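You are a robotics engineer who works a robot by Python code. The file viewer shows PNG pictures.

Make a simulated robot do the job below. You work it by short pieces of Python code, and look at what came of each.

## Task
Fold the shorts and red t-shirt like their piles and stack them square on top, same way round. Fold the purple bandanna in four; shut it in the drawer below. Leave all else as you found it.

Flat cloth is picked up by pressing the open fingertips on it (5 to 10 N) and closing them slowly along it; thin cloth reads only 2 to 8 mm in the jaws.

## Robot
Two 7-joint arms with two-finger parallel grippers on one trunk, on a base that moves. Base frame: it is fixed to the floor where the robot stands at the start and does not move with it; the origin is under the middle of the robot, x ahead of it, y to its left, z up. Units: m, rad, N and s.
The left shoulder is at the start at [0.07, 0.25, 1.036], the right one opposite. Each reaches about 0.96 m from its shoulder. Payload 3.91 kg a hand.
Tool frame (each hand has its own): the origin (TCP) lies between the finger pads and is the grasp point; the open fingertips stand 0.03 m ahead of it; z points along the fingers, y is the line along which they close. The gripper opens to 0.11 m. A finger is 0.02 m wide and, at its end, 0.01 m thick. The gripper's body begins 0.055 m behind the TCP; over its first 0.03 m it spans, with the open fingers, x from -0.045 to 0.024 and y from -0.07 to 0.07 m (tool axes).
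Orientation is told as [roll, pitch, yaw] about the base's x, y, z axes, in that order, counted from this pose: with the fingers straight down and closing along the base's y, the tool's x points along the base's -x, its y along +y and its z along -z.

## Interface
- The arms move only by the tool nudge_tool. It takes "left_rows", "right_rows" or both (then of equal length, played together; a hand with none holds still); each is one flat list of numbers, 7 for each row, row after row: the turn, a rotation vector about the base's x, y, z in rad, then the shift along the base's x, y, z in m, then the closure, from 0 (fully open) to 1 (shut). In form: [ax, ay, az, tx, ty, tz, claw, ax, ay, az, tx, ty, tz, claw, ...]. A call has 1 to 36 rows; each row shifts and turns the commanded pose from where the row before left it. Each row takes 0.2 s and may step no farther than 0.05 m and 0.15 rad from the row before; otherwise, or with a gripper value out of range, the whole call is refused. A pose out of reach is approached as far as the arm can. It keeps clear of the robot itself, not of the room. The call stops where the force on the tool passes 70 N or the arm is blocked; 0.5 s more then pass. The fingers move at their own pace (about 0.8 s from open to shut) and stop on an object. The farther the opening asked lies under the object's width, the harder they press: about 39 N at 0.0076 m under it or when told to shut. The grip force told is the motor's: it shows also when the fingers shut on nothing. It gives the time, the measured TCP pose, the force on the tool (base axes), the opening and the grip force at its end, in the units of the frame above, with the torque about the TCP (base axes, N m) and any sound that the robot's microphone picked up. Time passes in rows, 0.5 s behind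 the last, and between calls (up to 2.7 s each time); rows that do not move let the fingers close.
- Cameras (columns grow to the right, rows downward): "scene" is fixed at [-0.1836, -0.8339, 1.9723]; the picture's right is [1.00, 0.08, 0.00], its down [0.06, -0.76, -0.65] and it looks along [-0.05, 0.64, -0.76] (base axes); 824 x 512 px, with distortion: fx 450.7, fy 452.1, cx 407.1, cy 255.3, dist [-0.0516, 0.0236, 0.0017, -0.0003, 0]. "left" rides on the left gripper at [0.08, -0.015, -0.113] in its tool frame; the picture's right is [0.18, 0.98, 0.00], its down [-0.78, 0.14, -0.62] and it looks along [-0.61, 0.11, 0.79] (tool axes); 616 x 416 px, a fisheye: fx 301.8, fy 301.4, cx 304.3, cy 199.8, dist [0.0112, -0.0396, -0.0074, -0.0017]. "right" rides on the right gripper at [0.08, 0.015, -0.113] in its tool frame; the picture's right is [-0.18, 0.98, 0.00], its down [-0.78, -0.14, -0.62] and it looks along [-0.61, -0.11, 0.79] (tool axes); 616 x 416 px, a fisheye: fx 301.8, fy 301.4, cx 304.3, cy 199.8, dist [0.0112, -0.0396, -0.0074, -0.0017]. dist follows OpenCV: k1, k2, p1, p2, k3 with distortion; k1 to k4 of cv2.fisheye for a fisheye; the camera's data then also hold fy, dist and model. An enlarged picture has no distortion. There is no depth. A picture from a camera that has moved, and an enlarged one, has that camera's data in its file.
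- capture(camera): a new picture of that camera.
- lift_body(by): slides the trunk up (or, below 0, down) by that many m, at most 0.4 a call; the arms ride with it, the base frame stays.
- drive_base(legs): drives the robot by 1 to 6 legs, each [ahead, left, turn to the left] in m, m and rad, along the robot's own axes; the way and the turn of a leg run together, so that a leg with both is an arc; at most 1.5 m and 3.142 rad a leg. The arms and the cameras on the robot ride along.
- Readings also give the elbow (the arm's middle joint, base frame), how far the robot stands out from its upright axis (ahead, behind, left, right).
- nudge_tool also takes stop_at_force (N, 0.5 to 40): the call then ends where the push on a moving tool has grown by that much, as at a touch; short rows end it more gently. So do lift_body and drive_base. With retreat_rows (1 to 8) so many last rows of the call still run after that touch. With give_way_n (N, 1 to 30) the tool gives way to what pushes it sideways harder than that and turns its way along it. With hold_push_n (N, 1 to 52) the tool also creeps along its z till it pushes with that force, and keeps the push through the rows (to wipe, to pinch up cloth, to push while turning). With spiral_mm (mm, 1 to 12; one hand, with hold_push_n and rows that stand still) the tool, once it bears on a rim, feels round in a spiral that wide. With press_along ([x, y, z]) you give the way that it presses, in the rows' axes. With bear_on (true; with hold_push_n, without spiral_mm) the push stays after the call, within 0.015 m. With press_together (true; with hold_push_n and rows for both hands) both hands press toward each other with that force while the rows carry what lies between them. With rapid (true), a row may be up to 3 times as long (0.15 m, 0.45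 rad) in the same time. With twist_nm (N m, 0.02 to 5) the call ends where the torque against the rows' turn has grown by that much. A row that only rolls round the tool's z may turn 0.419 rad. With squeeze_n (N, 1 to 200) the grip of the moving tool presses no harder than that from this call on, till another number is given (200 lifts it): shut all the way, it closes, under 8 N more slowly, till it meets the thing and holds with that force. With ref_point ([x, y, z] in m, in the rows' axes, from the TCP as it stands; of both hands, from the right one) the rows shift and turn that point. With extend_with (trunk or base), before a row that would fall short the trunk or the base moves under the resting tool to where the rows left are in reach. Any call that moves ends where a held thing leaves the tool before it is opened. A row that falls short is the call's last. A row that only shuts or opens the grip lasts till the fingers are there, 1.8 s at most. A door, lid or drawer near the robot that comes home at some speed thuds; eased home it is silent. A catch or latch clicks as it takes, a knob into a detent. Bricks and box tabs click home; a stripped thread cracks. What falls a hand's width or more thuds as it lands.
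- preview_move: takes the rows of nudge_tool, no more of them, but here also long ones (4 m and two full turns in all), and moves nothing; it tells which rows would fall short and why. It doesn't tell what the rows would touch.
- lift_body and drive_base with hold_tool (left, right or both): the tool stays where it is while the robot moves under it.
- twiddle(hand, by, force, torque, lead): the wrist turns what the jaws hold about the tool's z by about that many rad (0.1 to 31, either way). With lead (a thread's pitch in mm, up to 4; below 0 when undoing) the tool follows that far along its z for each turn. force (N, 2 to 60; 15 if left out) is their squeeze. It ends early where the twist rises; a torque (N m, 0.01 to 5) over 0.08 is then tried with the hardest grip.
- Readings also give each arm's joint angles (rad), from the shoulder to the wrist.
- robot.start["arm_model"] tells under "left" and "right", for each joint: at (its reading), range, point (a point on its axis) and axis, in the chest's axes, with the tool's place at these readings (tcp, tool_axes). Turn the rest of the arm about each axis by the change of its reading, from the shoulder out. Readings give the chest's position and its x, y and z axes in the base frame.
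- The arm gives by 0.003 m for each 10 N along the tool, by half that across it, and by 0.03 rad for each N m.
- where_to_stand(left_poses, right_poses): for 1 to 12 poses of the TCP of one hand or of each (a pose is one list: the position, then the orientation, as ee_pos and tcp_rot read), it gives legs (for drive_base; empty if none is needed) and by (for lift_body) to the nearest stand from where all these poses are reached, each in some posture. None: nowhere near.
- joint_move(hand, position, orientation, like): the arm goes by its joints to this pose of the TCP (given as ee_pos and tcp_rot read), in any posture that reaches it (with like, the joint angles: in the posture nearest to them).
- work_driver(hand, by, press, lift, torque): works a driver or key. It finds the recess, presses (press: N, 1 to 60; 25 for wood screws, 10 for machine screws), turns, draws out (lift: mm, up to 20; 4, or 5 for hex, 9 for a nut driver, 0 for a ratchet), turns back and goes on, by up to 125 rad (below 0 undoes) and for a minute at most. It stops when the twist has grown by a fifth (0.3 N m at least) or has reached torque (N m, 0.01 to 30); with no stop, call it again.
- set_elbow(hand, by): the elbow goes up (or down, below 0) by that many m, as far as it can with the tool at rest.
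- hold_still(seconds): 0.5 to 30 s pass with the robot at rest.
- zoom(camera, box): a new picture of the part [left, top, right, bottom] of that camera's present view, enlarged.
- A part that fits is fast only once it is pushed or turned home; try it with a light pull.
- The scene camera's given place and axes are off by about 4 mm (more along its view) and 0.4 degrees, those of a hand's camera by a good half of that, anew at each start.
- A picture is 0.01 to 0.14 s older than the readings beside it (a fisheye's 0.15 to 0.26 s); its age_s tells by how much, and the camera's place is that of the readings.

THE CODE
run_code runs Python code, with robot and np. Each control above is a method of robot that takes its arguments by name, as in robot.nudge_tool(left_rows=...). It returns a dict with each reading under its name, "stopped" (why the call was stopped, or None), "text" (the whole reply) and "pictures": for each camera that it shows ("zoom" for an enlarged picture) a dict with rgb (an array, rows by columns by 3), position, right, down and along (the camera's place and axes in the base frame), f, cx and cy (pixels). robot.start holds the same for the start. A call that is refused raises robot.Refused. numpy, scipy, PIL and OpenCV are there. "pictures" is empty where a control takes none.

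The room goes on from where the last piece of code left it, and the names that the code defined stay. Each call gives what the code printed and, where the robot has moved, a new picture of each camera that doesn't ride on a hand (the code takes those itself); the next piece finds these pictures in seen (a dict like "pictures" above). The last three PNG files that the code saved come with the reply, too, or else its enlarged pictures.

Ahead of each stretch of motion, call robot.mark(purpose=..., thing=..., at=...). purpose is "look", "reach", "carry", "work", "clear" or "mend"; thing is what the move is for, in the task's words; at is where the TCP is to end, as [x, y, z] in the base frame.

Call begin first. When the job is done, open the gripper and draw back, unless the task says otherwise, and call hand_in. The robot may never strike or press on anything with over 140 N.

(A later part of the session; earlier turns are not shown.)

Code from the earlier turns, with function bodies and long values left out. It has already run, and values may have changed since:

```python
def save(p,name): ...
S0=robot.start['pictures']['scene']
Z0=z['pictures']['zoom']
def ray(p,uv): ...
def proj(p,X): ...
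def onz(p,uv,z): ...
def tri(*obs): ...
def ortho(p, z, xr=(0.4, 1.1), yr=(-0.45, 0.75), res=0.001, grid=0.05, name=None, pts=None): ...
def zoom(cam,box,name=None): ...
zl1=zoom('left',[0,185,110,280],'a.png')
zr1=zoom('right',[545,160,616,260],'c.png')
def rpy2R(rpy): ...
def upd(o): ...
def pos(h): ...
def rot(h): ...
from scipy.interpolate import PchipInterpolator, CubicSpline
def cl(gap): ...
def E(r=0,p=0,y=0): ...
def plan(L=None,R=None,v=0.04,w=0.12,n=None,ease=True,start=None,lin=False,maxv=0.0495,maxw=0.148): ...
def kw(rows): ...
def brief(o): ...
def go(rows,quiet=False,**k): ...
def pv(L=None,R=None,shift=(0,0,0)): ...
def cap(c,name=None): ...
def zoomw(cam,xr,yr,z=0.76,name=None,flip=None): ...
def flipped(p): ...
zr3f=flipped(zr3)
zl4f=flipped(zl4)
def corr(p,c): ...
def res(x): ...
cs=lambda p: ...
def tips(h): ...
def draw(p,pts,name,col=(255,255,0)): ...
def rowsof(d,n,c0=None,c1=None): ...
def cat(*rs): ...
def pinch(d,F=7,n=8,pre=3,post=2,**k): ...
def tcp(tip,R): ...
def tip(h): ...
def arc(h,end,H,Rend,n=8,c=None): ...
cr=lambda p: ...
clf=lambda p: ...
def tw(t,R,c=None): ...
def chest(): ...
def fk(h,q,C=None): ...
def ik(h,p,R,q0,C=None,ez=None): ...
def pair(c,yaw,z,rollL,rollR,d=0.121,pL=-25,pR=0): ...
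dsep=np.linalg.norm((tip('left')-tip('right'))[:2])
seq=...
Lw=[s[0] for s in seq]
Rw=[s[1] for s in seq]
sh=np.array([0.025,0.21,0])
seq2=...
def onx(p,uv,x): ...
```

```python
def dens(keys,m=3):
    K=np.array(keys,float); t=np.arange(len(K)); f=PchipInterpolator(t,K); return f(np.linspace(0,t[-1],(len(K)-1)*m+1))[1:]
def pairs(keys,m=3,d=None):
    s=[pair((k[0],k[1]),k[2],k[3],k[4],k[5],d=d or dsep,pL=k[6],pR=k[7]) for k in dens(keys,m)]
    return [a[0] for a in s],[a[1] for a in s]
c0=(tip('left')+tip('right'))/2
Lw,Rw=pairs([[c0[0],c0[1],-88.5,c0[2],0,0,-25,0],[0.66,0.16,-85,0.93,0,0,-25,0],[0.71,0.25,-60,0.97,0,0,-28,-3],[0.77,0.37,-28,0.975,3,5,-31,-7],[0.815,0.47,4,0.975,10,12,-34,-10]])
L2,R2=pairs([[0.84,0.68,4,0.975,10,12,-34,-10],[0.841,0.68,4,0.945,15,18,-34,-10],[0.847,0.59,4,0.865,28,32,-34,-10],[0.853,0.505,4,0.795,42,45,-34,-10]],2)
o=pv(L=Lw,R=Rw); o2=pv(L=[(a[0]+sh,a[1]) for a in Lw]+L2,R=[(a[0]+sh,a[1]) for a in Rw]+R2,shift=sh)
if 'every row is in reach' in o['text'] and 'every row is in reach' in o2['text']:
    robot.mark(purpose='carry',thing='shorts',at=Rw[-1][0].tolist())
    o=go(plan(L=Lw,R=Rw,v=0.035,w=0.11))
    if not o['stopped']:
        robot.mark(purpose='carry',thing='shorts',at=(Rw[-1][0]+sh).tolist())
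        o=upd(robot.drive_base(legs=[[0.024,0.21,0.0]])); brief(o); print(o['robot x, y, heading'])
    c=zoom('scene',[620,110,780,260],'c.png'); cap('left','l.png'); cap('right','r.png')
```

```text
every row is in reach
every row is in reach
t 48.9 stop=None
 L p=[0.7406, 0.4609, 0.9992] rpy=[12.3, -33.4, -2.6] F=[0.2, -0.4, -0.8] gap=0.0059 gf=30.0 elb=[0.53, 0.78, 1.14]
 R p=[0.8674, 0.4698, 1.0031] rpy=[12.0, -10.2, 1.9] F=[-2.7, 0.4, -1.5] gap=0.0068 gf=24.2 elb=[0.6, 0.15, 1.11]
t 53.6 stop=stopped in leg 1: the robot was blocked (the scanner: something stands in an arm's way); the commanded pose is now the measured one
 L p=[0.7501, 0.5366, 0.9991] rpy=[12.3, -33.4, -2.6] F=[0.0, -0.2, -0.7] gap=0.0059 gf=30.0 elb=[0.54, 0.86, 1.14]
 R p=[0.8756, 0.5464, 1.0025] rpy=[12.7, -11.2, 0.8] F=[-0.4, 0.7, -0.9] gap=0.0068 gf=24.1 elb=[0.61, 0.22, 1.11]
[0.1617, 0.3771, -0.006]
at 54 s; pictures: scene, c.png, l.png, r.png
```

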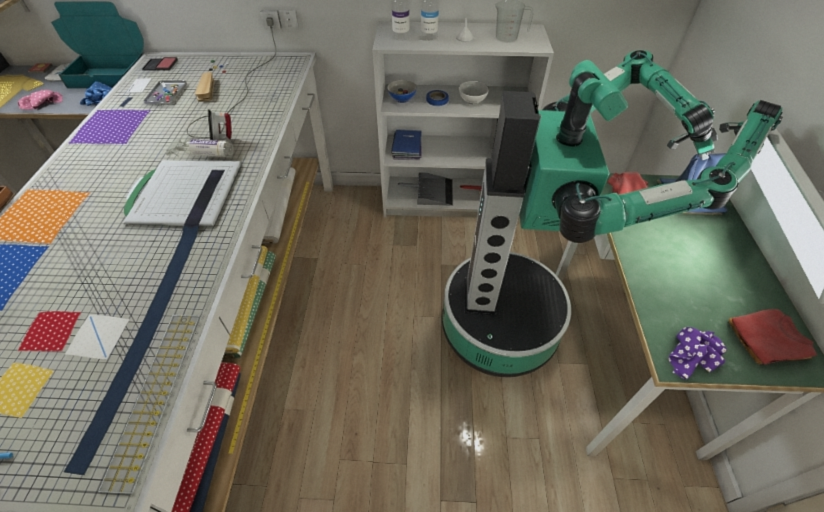

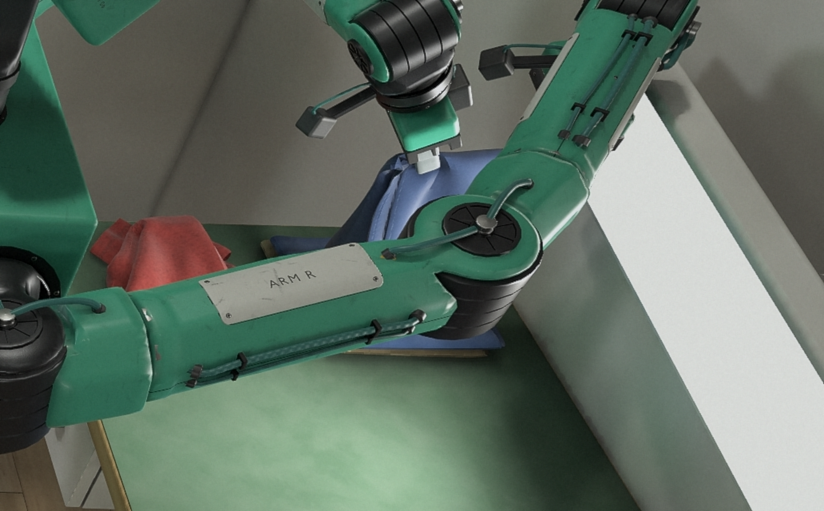

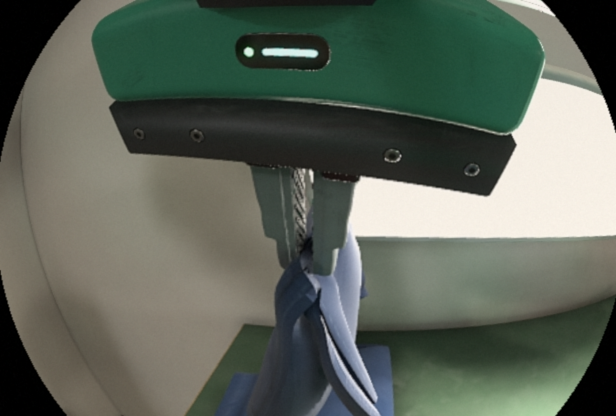

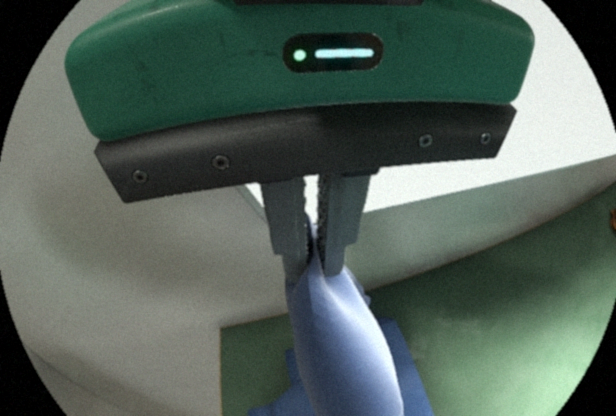

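```python
L3=cap('left'); R3=cap('right'); L3f=flipped(L3); R3f=flipped(R3)
# lower edge of the panel: intersect planes through each camera
def plane(p,a,b):
    d=ray(p,[a,b]); n=np.cross(d[0],d[1]); n/=np.linalg.norm(n); return n,n@p['position']
P1=plane(clf(L3f),(375,238),(610,237)); P2=plane(cr(R3f),(355,212),(605,156)); P3=plane(cs(S0),(751,175),(820,297))
for y in (0.2,0.4,0.55):
    out=[]
    for A,B in((P1,P2),(P1,P3),(P2,P3)):
        M=np.array([A[0][[0,2]],B[0][[0,2]]]); out.append(np.linalg.solve(M,[A[1]-A[0][1]*y,B[1]-B[0][1]*y]).round(3).tolist())
    print(y,out)
c=zoom('scene',[725,90,805,170],'c.png')
zz=flipped(zoom('right',[300,150,460,250])); save(zz,'b.png')
zz2=flipped(zoom('left',[0,200,200,416])); save(zz2,'a.png')
```

```text
0.2 [[0.971, 0.896], [0.963, 0.899], [0.882, 0.978]]
0.4 [[0.989, 0.894], [0.971, 0.901], [0.781, 1.086]]
0.55 [[1.002, 0.893], [0.976, 0.903], [0.706, 1.167]]
at 54 s; pictures: c.png, b.png, a.png
```

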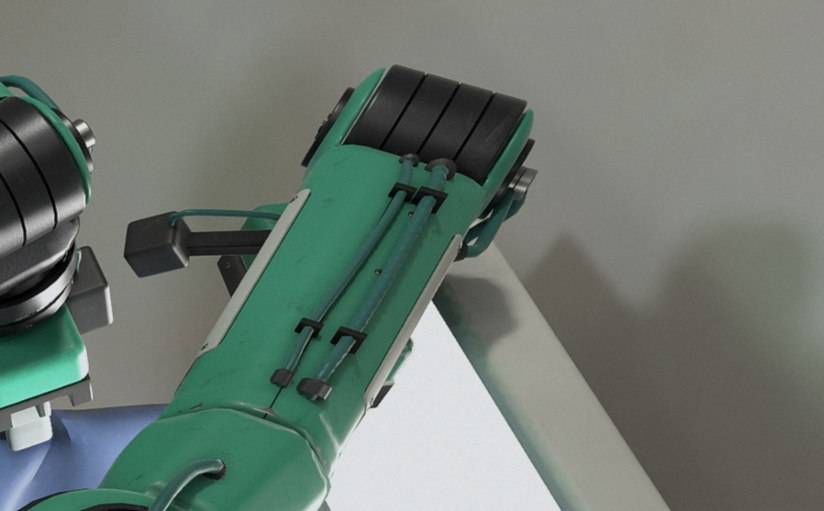

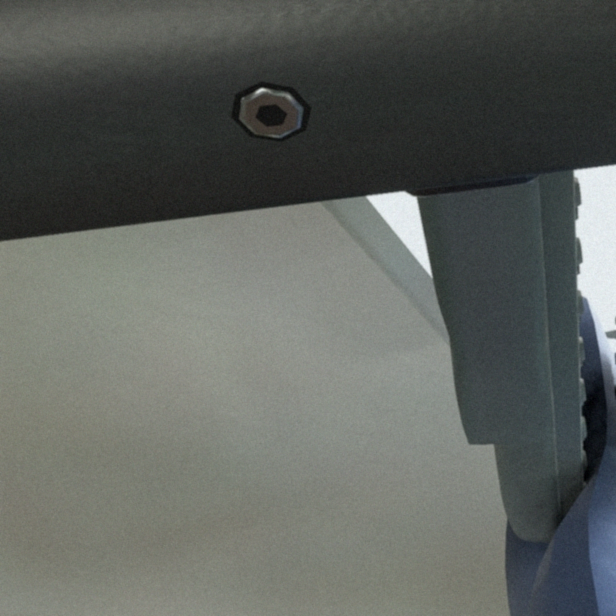

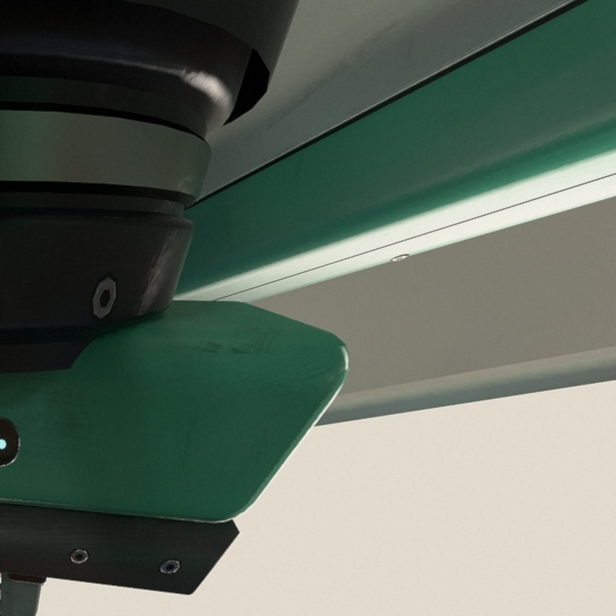

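```python
c0=(tip('left')+tip('right'))/2; print(c0,tip('left'),tip('right'))
k0=[c0[0],c0[1],4,c0[2],10,12,-34,-10]
for yy,rl,pr in((0.66,42,-14),(0.65,48,-16),(0.66,55,-18)):
    L2,R2=pairs([k0,[0.842,yy,4,0.96,rl-5,rl,-36,pr],[0.847,0.59,4,0.87,rl-3,rl,-35,pr+2],[0.853,0.505,4,0.797,45,48,-34,-10]],2)
    o=pv(L=L2,R=R2)
```

```text
[0.82385773 0.5476616  0.97421168] [0.76650945 0.54223864 0.97462684] [0.88120601 0.55308457 0.97379653]
every row is in reach
every row is in reach
every row is in reach
at 54 s; pictures: scene
```

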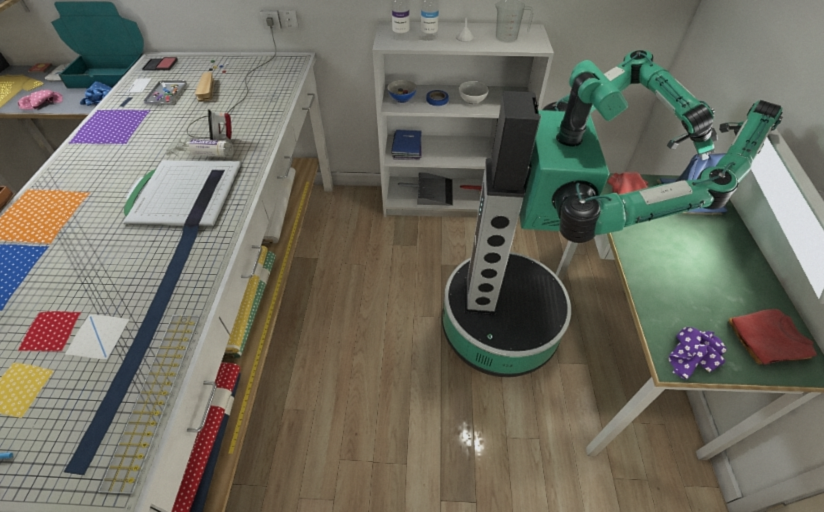

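```python
k1=[0.842,0.662,4,0.958,35,40,-37,-16]
La,Ra=pairs([k0,k1],4)
Lb,Rb=pairs([k1,[0.847,0.59,4,0.872,38,42,-38,-17],[0.853,0.505,4,0.797,42,45,-38,-17]],2)
o=pv(L=La+Lb,R=Ra+Rb)
if 'every row is in reach' in o['text']:
    robot.mark(purpose='carry',thing='shorts',at=Ra[-1][0].tolist())
    o=go(plan(L=La,R=Ra,v=0.025,w=0.09))
    c=zoom('scene',[650,120,770,230],'c.png'); a=zoomw('left',(0.70,0.95),(0.5,0.8),0.82,'a.png'); b=zoomw('right',(0.78,0.98),(0.5,0.8),0.8,'b.png')
```

```text
every row is in reach
t 56.3 stop=None
 L p=[0.7673, 0.643, 0.977] rpy=[41.2, -29.7, -19.4] F=[0.2, -0.2, -0.3] gap=0.0059 gf=29.4 elb=[0.52, 0.89, 1.14]
 R p=[0.8922, 0.6457, 0.9801] rpy=[41.2, -12.4, -6.1] F=[-0.3, 1.1, -1.4] gap=0.0066 gf=23.3 elb=[0.61, 0.24, 1.05]
at 58 s; pictures: scene, c.png, a.png, b.png
```

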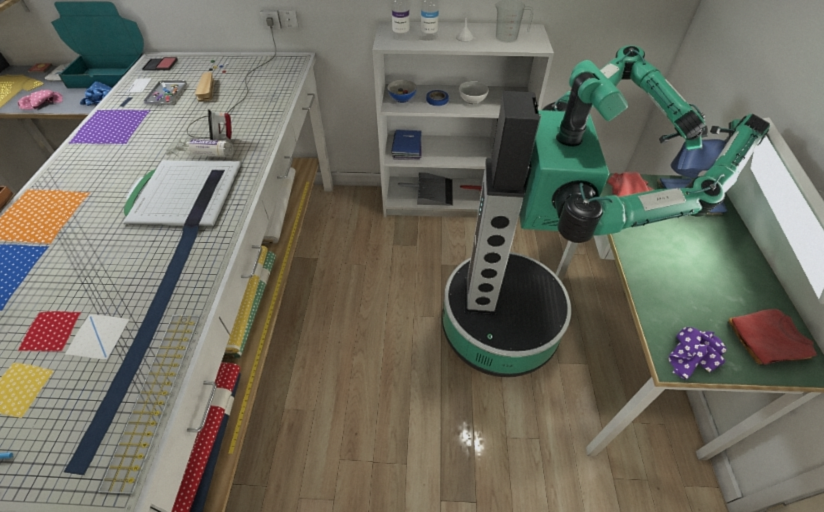

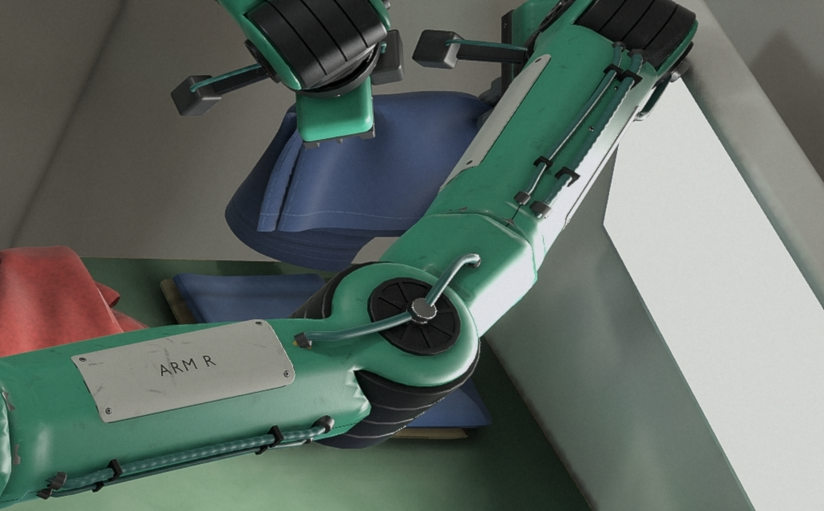

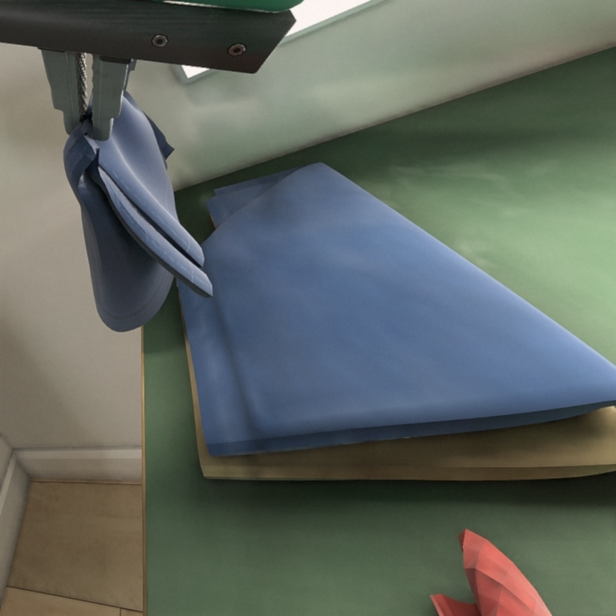

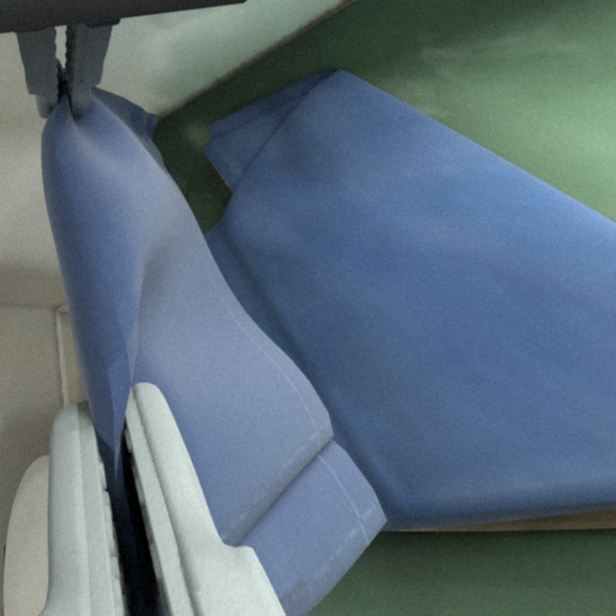

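```python
print('hem inner',tri((clf(a),(212,295)),(cr(b),(386,520)),(cs(c),(260,232))))
print('hem outer layer',tri((clf(a),(203,264)),(cr(b),(333,437)),(cs(c),(280,230))))
print('waist centre',tri((clf(a),(118,330)),(cs(c),(226,217))))
print('hem far',tri((clf(a),(174,150)),(cr(b),(157,115))))
print('pile waist near',onz(clf(a),(208,447),0.772),'pile fold far',onz(clf(a),(322,163),0.772),onz(cr(b),(340,69),0.772))
print(tip('left'),tip('right'))
```

```text
hem inner (array([0.7512, 0.6314, 0.8505]), [0.0034, 0.0026, 0.0031])
hem outer layer (array([0.7679, 0.6327, 0.8525]), [0.0038, 0.0035, 0.0025])
waist centre (array([0.7716, 0.7171, 0.8003]), [0.0014, 0.0014])
hem far (array([0.9432, 0.6389, 0.8335]), [0.0045, 0.0045])
pile waist near [[0.72536306 0.66858256 0.772     ]] pile fold far [[0.91798901 0.49421439 0.772     ]] [[0.93422917 0.49815141 0.772     ]]
[0.78441194 0.65791749 0.95738751] [0.89912344 0.66483386 0.95805547]
at 58 s; pictures: none, as the robot has not moved
```

```python
c0=(tip('left')+tip('right'))/2
k1=[c0[0],c0[1],4,c0[2],35,40,-37,-16]
Lb,Rb=pairs([k1,[0.841,0.657,4,0.90,38,42,-37,-16],[0.844,0.605,4,0.877,40,44,-37,-16],[0.847,0.553,4,0.84,42,45,-37,-16],[0.850,0.512,4,0.808,43,46,-37,-16]],2)
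o=pv(L=Lb,R=Rb)
if 'every row is in reach' in o['text']:
    robot.mark(purpose='carry',thing='shorts',at=Rb[-1][0].tolist())
    o=go(plan(L=Lb,R=Rb,v=0.018,w=0.09))
    c=zoom('scene',[640,150,760,240],'c.png'); a=zoomw('left',(0.70,0.95),(0.45,0.72),0.79,'a.png'); b=zoomw('right',(0.80,0.98),(0.45,0.72),0.79,'b.png')
```

```text
every row is in reach
t 62.4 stop=None
 L p=[0.776, 0.4912, 0.8263] rpy=[49.4, -26.2, -23.1] F=[-0.2, 0.1, 0.0] gap=0.0057 gf=29.5 elb=[0.62, 0.72, 1.09]
 R p=[0.9009, 0.4948, 0.8284] rpy=[46.8, -10.7, -8.0] F=[0.0, 1.4, -1.3] gap=0.0066 gf=23.3 elb=[0.61, 0.08, 0.93]
at 63 s; pictures: scene, c.png, a.png, b.png
```

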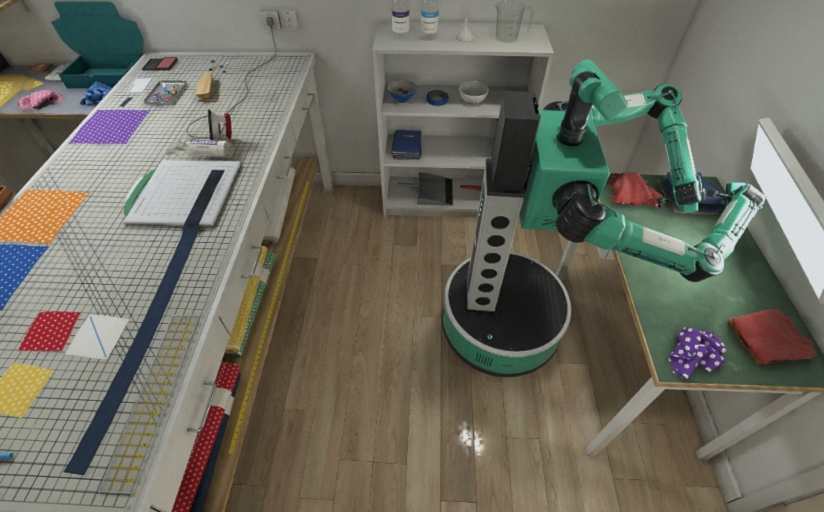

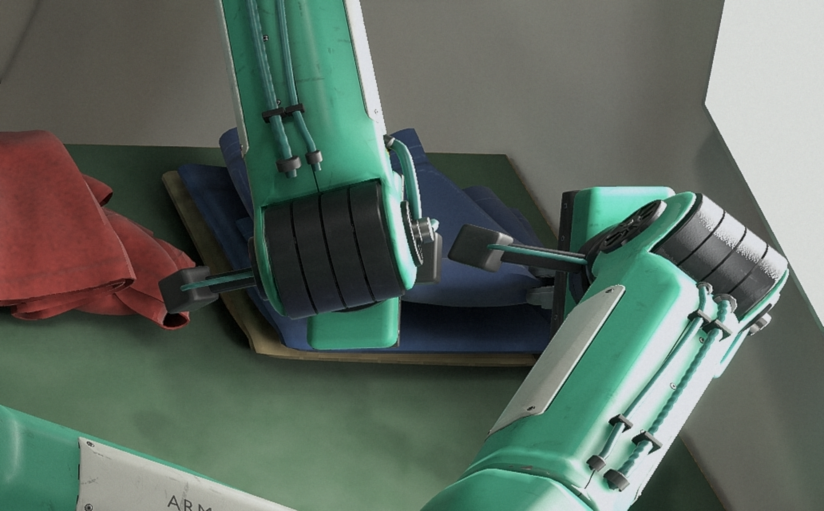

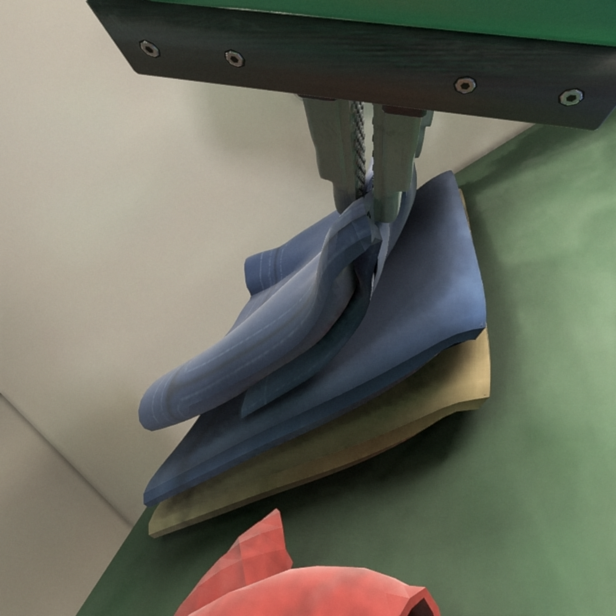

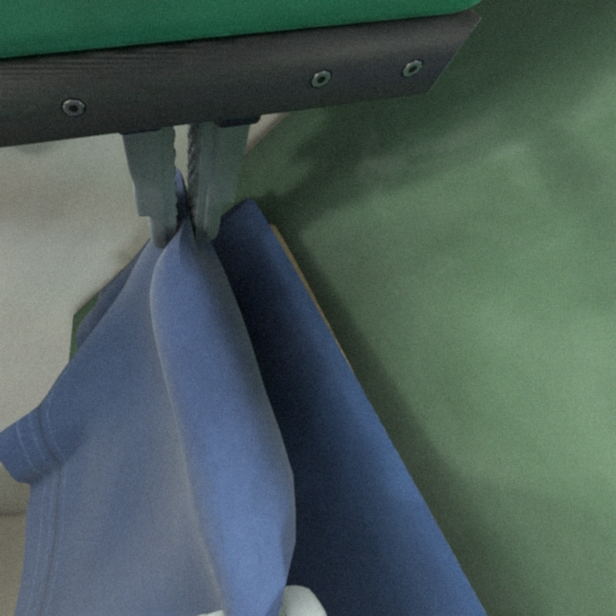

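```python
print('waist near',tri((clf(a),(143,415)),(cs(c),(222,135))))
print('waist far',tri((clf(a),(246,260)),(cs(c),(413,128)),(cr(b),(0,433))))
print('pile waist near',tri((clf(a),(146,497)),(cs(c),(181,167))))
print('pile fold near',tri((clf(a),(486,328)),(cs(c),(290,345))))
print('hem near',onz(clf(a),(243,413),0.778))
print('hem far',onz(cs(c),(487,187),0.782))
print(tip('left'),tip('right'))
```

```text
waist near (array([0.7604, 0.694 , 0.7813]), [0.0006, 0.0006])
waist far (array([0.877 , 0.6784, 0.8064]), [0.0037, 0.0013, 0.0035])
pile waist near (array([0.7377, 0.6875, 0.7545]), [0.0018, 0.0018])
pile fold near (array([0.7476, 0.4825, 0.765 ]), [0.0043, 0.0043])
hem near [[0.73371942 0.58448169 0.778     ]]
hem far [[0.93114155 0.64659892 0.782     ]]
[0.79287563 0.50875372 0.8087763 ] [0.90773207 0.51592621 0.80822561]
at 63 s; pictures: none, as the robot has not moved
```

```python
robot.mark(purpose='carry',thing='shorts',at=(pos('right')+[-0.007,-0.005,-0.008]).tolist())
d=[-0.007,-0.005,-0.008]
o=go(rowsof({'left':d,'right':d},3),quiet=True)
robot.mark(purpose='clear',thing='shorts',at=[0.80,0.33,0.95])
g=cl(0.03)
r1=rowsof({'left':[0,0,0],'right':[0,0,0]},2,g,g); st={h:(pos(h),rot(h),g) for h in r1}
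tl,tr=tip('left'),tip('right')
Lw=[tw(tl+[-0.008,-0.04,0.012],rot('left')),tw([0.73,0.45,0.87],E(30,-22,-15),cl(0.04)),tw([0.66,0.50,0.94],E(5,-5,0),cl(0.05))]
Rw=[tw(tr+[-0.004,-0.04,0.012],rot('right')),tw([0.86,0.40,0.87],E(35,-12,-6),cl(0.04)),tw([0.74,0.27,0.94],E(15,-5,0),cl(0.05))]
o=pv(L=Lw,R=Rw)
if 'every row is in reach' in o['text']:
    o=go(cat(r1,plan(L=Lw,R=Rw,v=0.03,start=st)))
    c=zoom('scene',[640,150,760,240],'c.png'); a=zoomw('left',(0.70,0.95),(0.45,0.72),0.79,'a.png'); b=zoomw('right',(0.70,0.98),(0.45,0.72),0.79,'b.png')
```

```text
every row is in reach
t 67.7 stop=None
 L p=[0.6576, 0.4975, 0.9705] rpy=[5.0, -4.9, -0.3] F=[0.5, -0.4, 0.0] gap=0.0497 gf=0.2 elb=[0.56, 0.84, 1.14]
 R p=[0.7378, 0.2623, 0.9693] rpy=[15.1, -4.9, 0.2] F=[-0.1, 0.5, -0.5] gap=0.0513 gf=0.1 elb=[0.55, -0.11, 1.06]
at 68 s; pictures: scene, c.png, a.png, b.png
```

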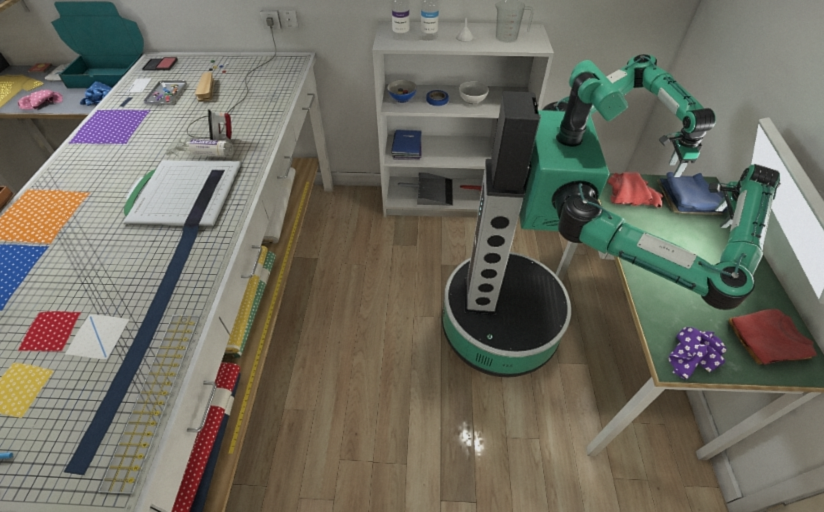

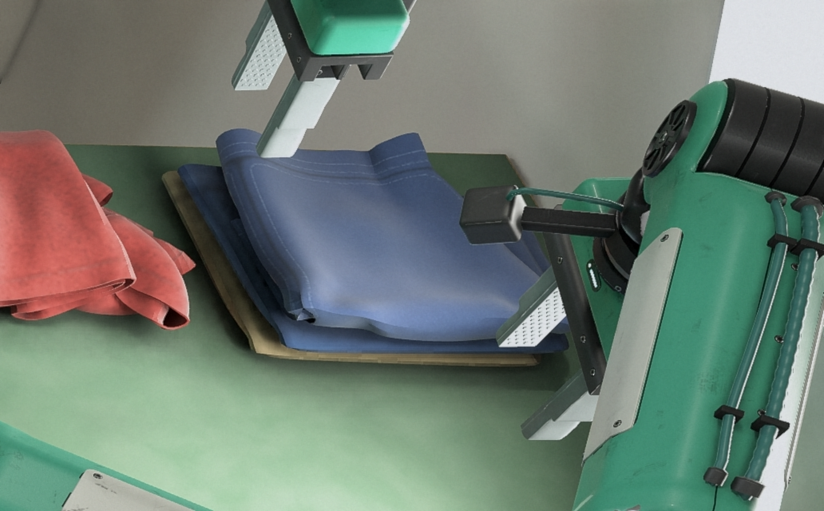

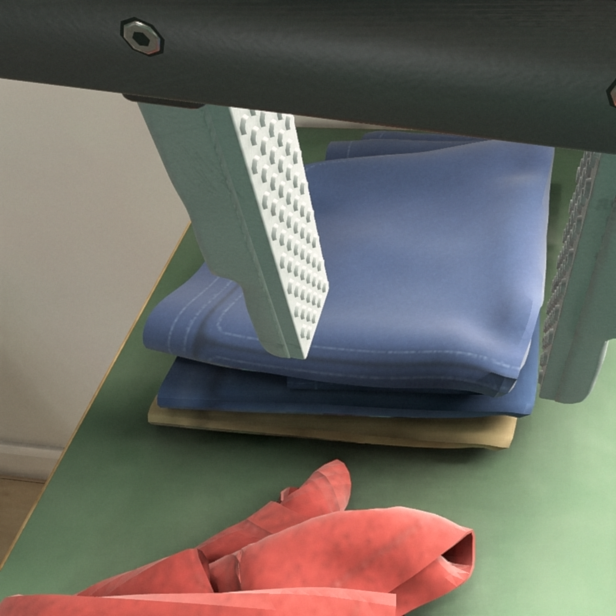

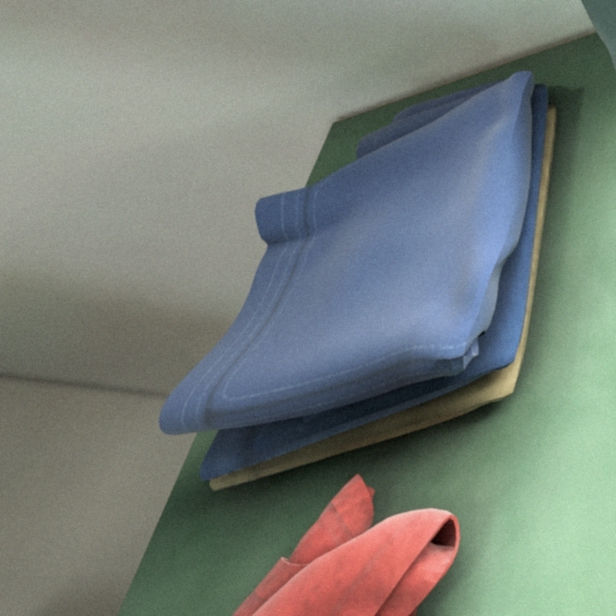

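```python
ortho(cs(c),0.795,xr=(0.68,1.0),yr=(0.42,0.74),res=0.0005,name='a.png',pts=[(0.7297,0.6709),(0.8548,0.6777),(0.747,0.4808),(0.932,0.485),(0.9359,0.6398)])
sA=zoom('scene',[603,166,670,210],'c.png'); rA=zoomw('right',(0.62,0.74),(0.48,0.70),0.78,'b.png'); lA=zoomw('left',(0.58,0.74),(0.49,0.70),0.78)
```

```text
at 68 s; pictures: a.png, c.png, b.png
```

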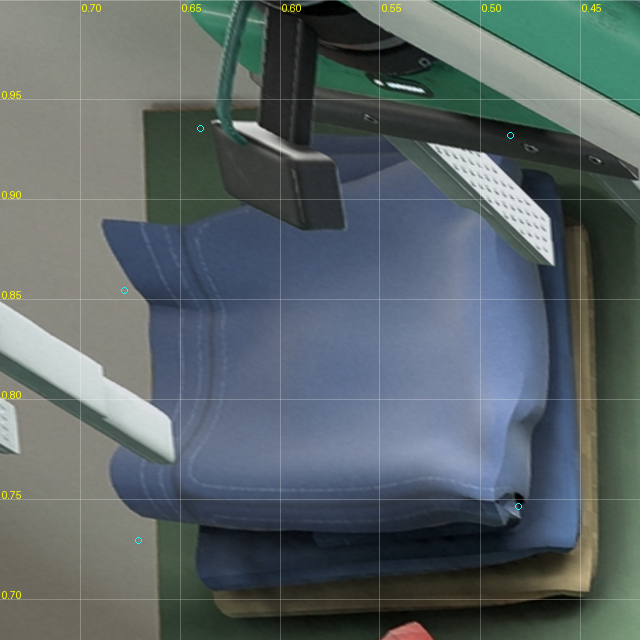

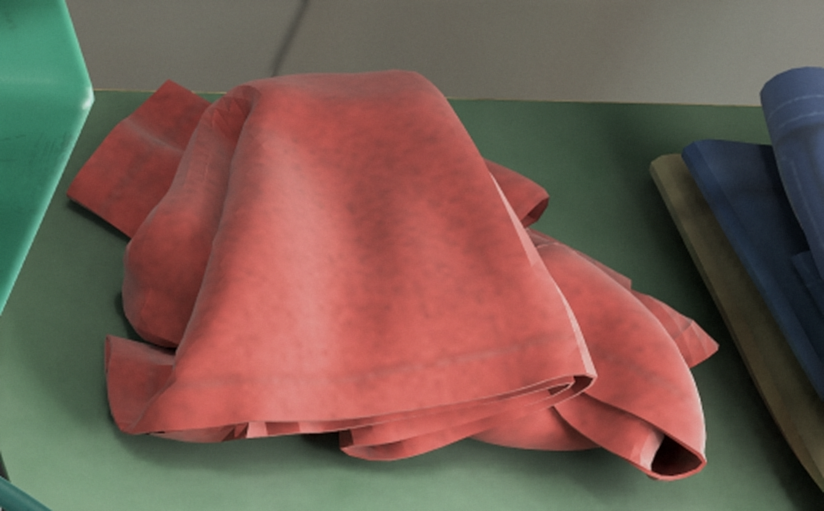

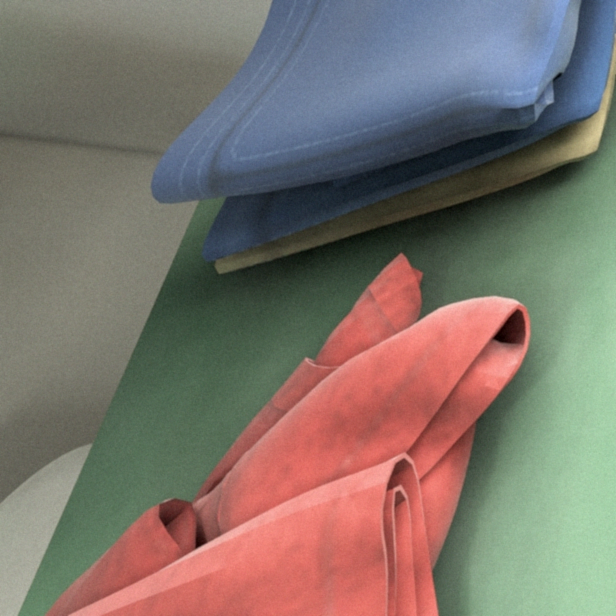

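```python
save(lA,'d.png'); sB=zoom('scene',[628,190,668,212],'e.png'); sC=zoom('scene',[604,185,644,210],'f.png')
```

```text
at 68 s; pictures: d.png, e.png, f.png
```

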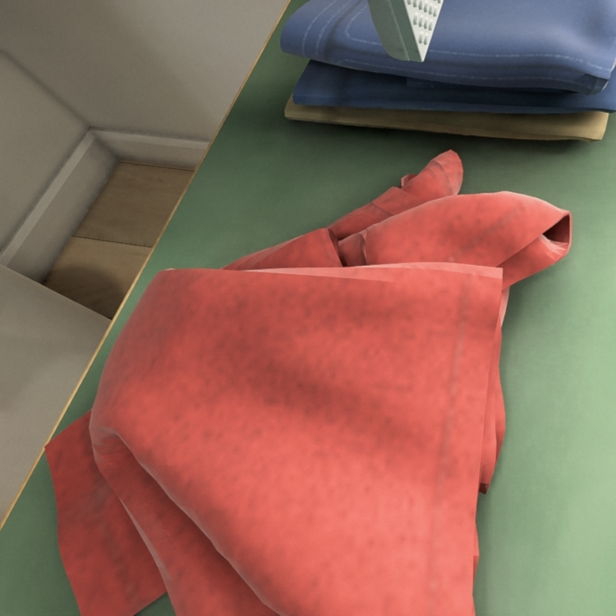

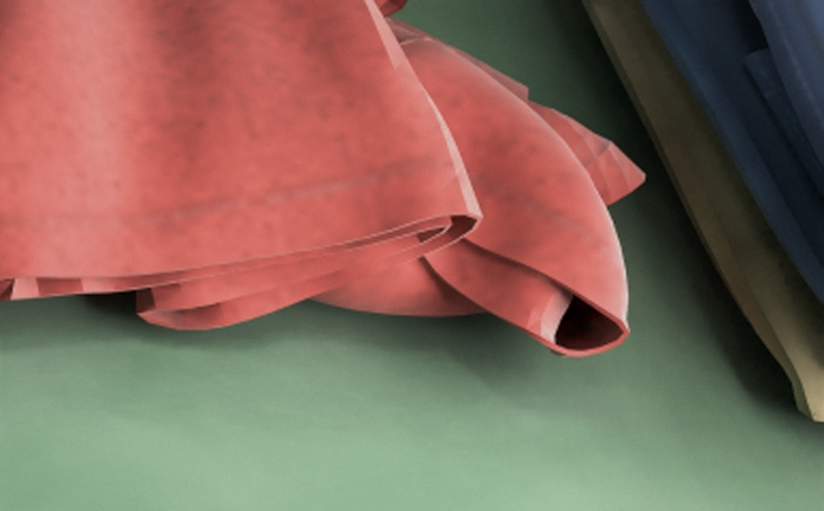

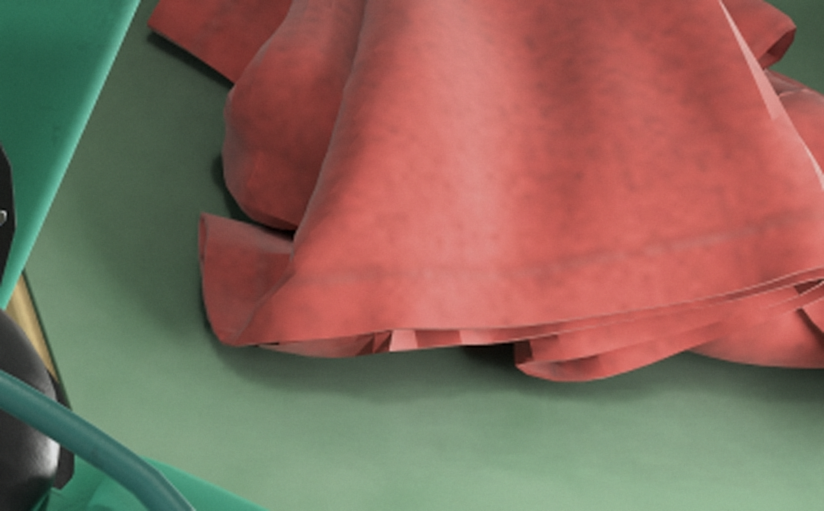

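```python
print('corner A',tri((clf(zl4f),(320,455)),(cs(sC),(203,214))))
print('near fold',tri((clf(zl4f),(440,494)),(cs(sC),(230,345))))
print('far fold',tri((clf(zl4f),(528,147)),(cs(sB),(480,217)),(cr(rA),(408,457)),(clf(lA),(502,267))))
print('corner B',tri((cs(sB),(138,315)),(clf(lA),(485,491)),(clf(zl4f),(503,324))))
print('A side hidden at',tri((clf(zl4f),(364,404)),(cs(sC),(296,235))))
print('little step',tri((clf(zl4f),(490,408)),(cs(sC),(385,350))))
print('sleeve1',tri((clf(zl4f),(78,290)),(cs(sA),(168,80))),tri((clf(zl4f),(153,420)),(cs(sA),(69,199))))
print('cone',tri((clf(zl4f),(597,115)),(cs(sB),(628,330)),(cr(rA),(528,312))))
print('tip',tri((clf(zl4f),(483,69)),(cs(sB),(645,180)),(cr(rA),(403,253))))
print('top ridge',tri((clf(zl4f),(130,250)),(cs(sA),(250,88))))
save(zr3f,'a.png')
q=zoom('scene',[604,180,630,208],'b.png')
ortho(clf(zl4f),0.77,xr=(0.45,0.75),yr=(0.46,0.76),res=0.0005,name='c.png');
```

```text
corner A (array([0.5135, 0.5782, 0.7473]), [0.0004, 0.0004])
near fold (array([0.5083, 0.5265, 0.7486]), [0.0004, 0.0004])
far fold (array([0.6515, 0.5257, 0.7831]), [0.0005, 0.0014, 0.0012, 0.0008])
corner B (array([0.5775, 0.5201, 0.7524]), [0.0007, 0.0009, 0.0011])
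A side hidden at (array([0.5343, 0.5674, 0.7509]), [0.0009, 0.0009])
little step (array([0.5402, 0.5143, 0.7603]), [0.0006, 0.0006])
sleeve1 (array([0.555 , 0.6991, 0.7651]), [0.0012, 0.0012]) (array([0.514 , 0.6487, 0.7494]), [0.0006, 0.0006])
cone (array([0.6852, 0.5003, 0.7709]), [0.0007, 0.0012, 0.0015])
tip (array([0.7132, 0.5688, 0.7631]), [0.0016, 0.0005, 0.0021])
top ridge (array([0.5689, 0.6711, 0.7858]), [0.0005, 0.0005])
at 68 s; pictures: a.png, b.png, c.png
```

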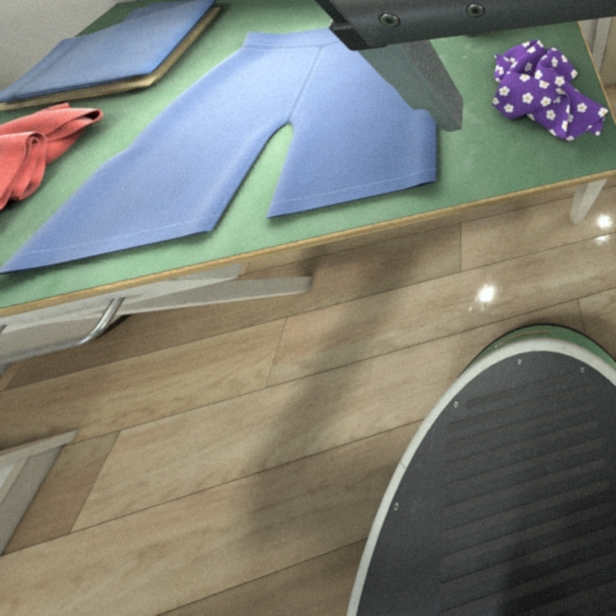

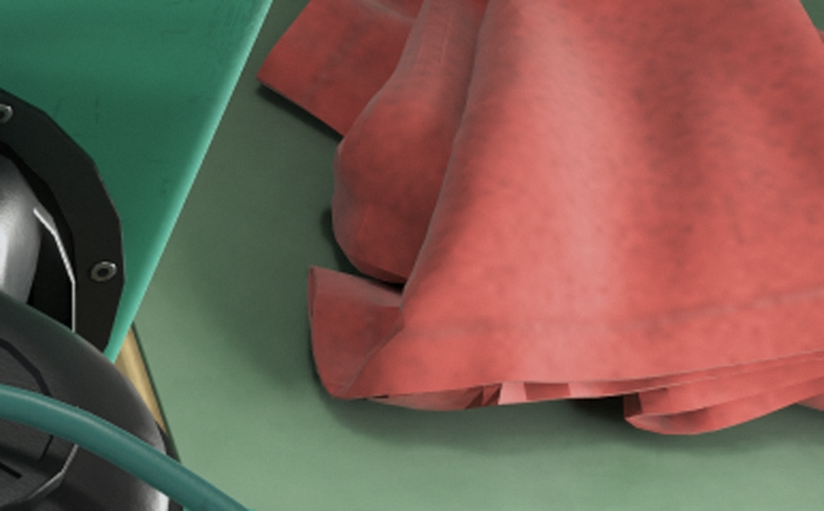

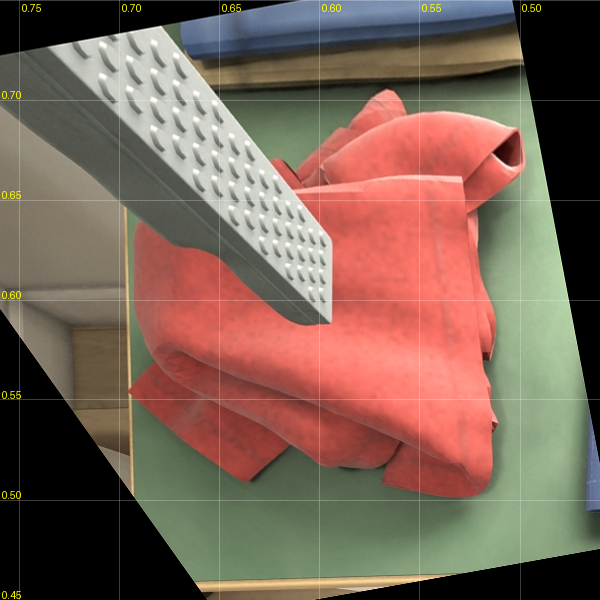

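```python
RA=E(0,0,-10)
Lw=[tw([0.54,0.555,0.84],E(0,0,-8),cl(0.035)),tw([0.520,0.565,0.785],RA,cl(0.028))]
o=pv(L=Lw+[tw([0.520,0.565,0.742],RA)])
robot.mark(purpose='reach',thing='red t-shirt',at=[0.52,0.565,0.772])
o=go(plan(L=Lw,v=0.035))
a=zoomw('left',(0.49,0.57),(0.51,0.62),0.75); t2=tips('left'); t2[:,2]=0.747; draw(a,t2,'a.png')
ortho(clf(a),0.748,xr=(0.47,0.6),yr=(0.49,0.64),res=0.00025,grid=0.01,name='b.png',pts=t2);
```

```text
every row is in reach
t 69.7 stop=None
 L p=[0.5192, 0.5657, 0.8151] rpy=[0.1, 0.2, -9.7] F=[0.1, -0.2, 0.1] gap=0.0297 gf=0.1 elb=[0.49, 0.93, 1.04]
 R p=[0.7379, 0.2628, 0.9694] rpy=[15.1, -4.9, 0.2] F=[-0.4, 0.6, -0.4] gap=0.0513 gf=0.0 elb=[0.55, -0.11, 1.06]
Traceback (most recent call last):
  File "code48", line 8, in <module>
    ortho(clf(a),0.748,xr=(0.47,0.6),yr=(0.49,0.64),res=0.00025,grid=0.01,name='b.png',pts=t2);
    ~~~~~^^^^^^^^^^^^^^^^^^^^^^^^^^^^^^^^^^^^^^^^^^^^^^^^^^^^^^^^^^^^^^^^^^^^^^^^^^^^^^^^^^^^^
  File "code4", line 17, in ortho
    for q in (pts or []):
              ^^^^^^^^^
ValueError: The truth value of an array with more than one element is ambiguous. Use a.any() or a.all()
at 70 s; pictures: scene, a.png
```

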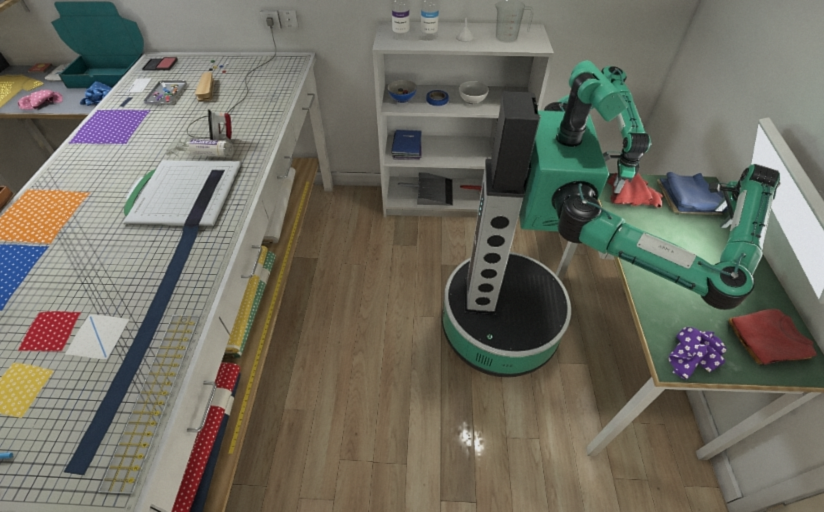

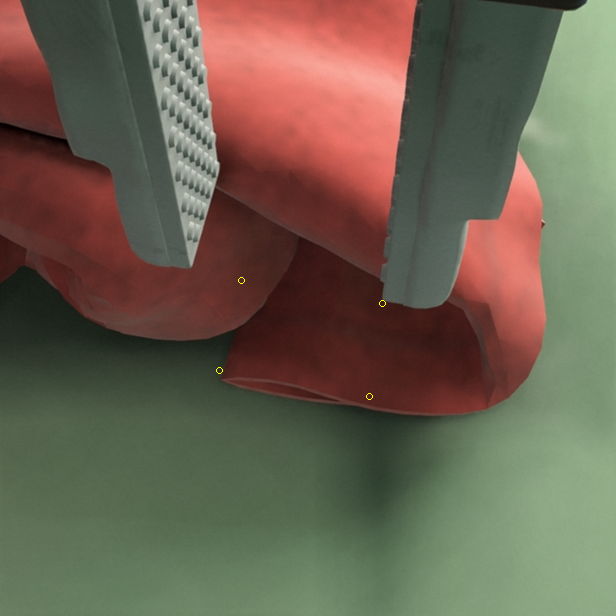

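```python
ortho(clf(a),0.747,xr=(0.48,0.58),yr=(0.50,0.63),res=0.0002,grid=0.01,name='b.png',pts=list(t2));
print('bulge',tri((clf(a),(190,340)),(clf(zl4f),(310,432))))
print('A',tri((clf(a),(222,380)),(cs(sC),(203,214))))
```

```text
bulge (array([0.5242, 0.5912, 0.7322]), [0.0016, 0.0016])
A (array([0.512 , 0.5814, 0.744 ]), [0.0027, 0.0027])
at 70 s; pictures: b.png
```

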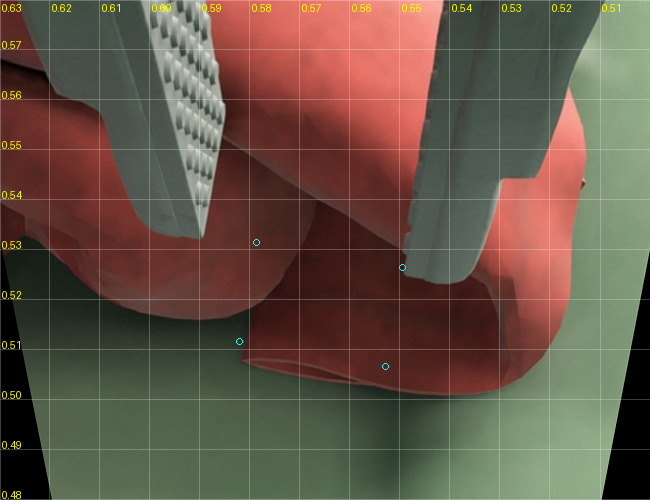

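```python
robot.mark(purpose='reach',thing='red t-shirt',at=[0.5095,0.5565,0.771])
p=pos('left')
r=cat(rowsof({'left':[0.5095-p[0],0.557-p[1],-0.018]},3),rowsof({'left':[0,0,-0.030]},6))
o=go(r,stop_at_force=4)
o=pinch({'left':[0,0,0]},F=7,n=6,pre=2,post=3)
a=zoomw('left',(0.48,0.56),(0.51,0.61),0.75,'a.png')
```

```text
t 72.5 stop=stopped in row 9 (left hand): the force on the tool changed by as much as was asked; the commanded pose now lies on the row's line, as far along as the tool got
 L p=[0.5108, 0.5569, 0.7723] rpy=[0.0, 0.2, -9.6] F=[0.3, -0.1, 2.0] gap=0.0268 gf=0.1 elb=[0.5, 0.92, 1.02]
 R p=[0.7378, 0.2627, 0.9693] rpy=[15.1, -4.9, 0.2] F=[-0.5, 0.6, -0.3] gap=0.0513 gf=0.1 elb=[0.55, -0.11, 1.06]
t 76.1 stop=None
 L p=[0.5102, 0.5561, 0.7708] rpy=[0.2, -0.2, -10.0] F=[0.6, -2.0, 7.7] gap=0.0029 gf=38.7 elb=[0.5, 0.92, 1.02]
 R p=[0.7376, 0.2623, 0.9695] rpy=[15.2, -5.0, 0.2] F=[-0.2, 0.7, -0.5] gap=0.0513 gf=0.0 elb=[0.55, -0.11, 1.06]
at 76 s; pictures: scene, a.png
```

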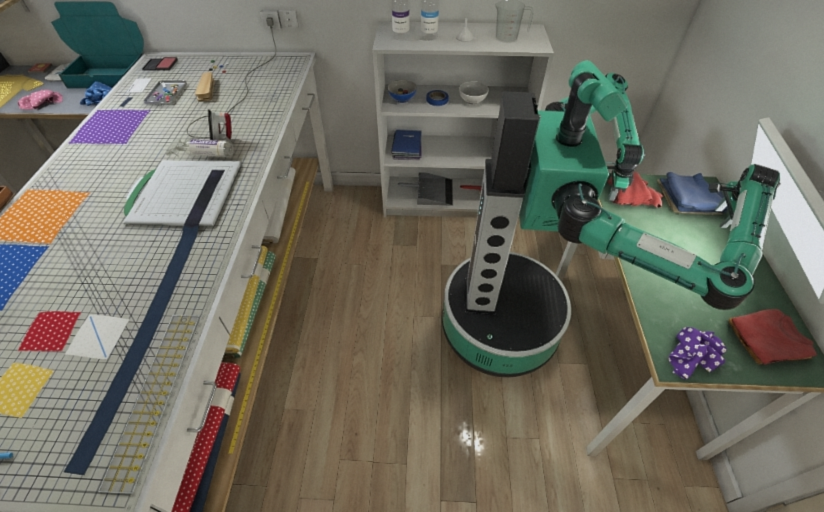

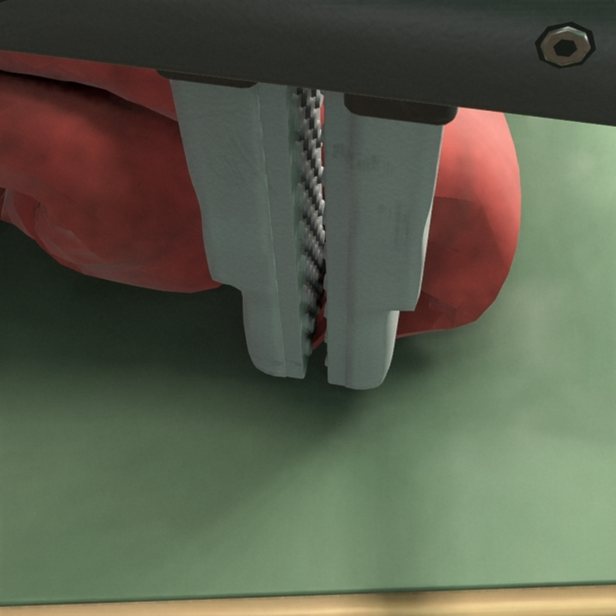

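```python
Lw=[tw([0.53,0.56,0.86],E(0,-3,-10)),tw([0.56,0.545,1.02],E(0,-10,-10)),tw([0.60,0.48,1.15],E(0,-18,-8)),tw([0.62,0.41,1.20],E(0,-22,-5))]
Rw=[([0.72,0.23,0.975],E(15,5,-20),cl(0.05)),([0.69,0.19,0.98],E(10,20,-50),cl(0.05)),([0.66,0.16,0.985],E(5,40,-80),cl(0.05)),([0.63,0.15,0.99],E(0,55,-100),cl(0.05))]
o=pv(L=Lw,R=Rw)
if 'every row is in reach' in o['text']:
    robot.mark(purpose='work',thing='red t-shirt',at=Lw[-1][0].tolist())
    o=go(plan(L=Lw,R=Rw,v=0.035))
    c=zoom('scene',[610,80,770,260],'c.png'); cap('left','l.png'); cap('right','r.png')
```

```text
every row is in reach
t 81.0 stop=None
 L p=[0.6084, 0.4121, 1.2251] rpy=[-0.1, -21.8, -4.9] F=[0.2, -0.3, -0.2] gap=0.0026 gf=38.6 elb=[0.51, 0.77, 1.29]
 R p=[0.6305, 0.1502, 0.9897] rpy=[-0.1, 55.1, -99.9] F=[0.1, 1.4, -1.5] gap=0.0513 gf=0.1 elb=[0.34, -0.26, 1.03]
at 82 s; pictures: scene, c.png, l.png, r.png
```

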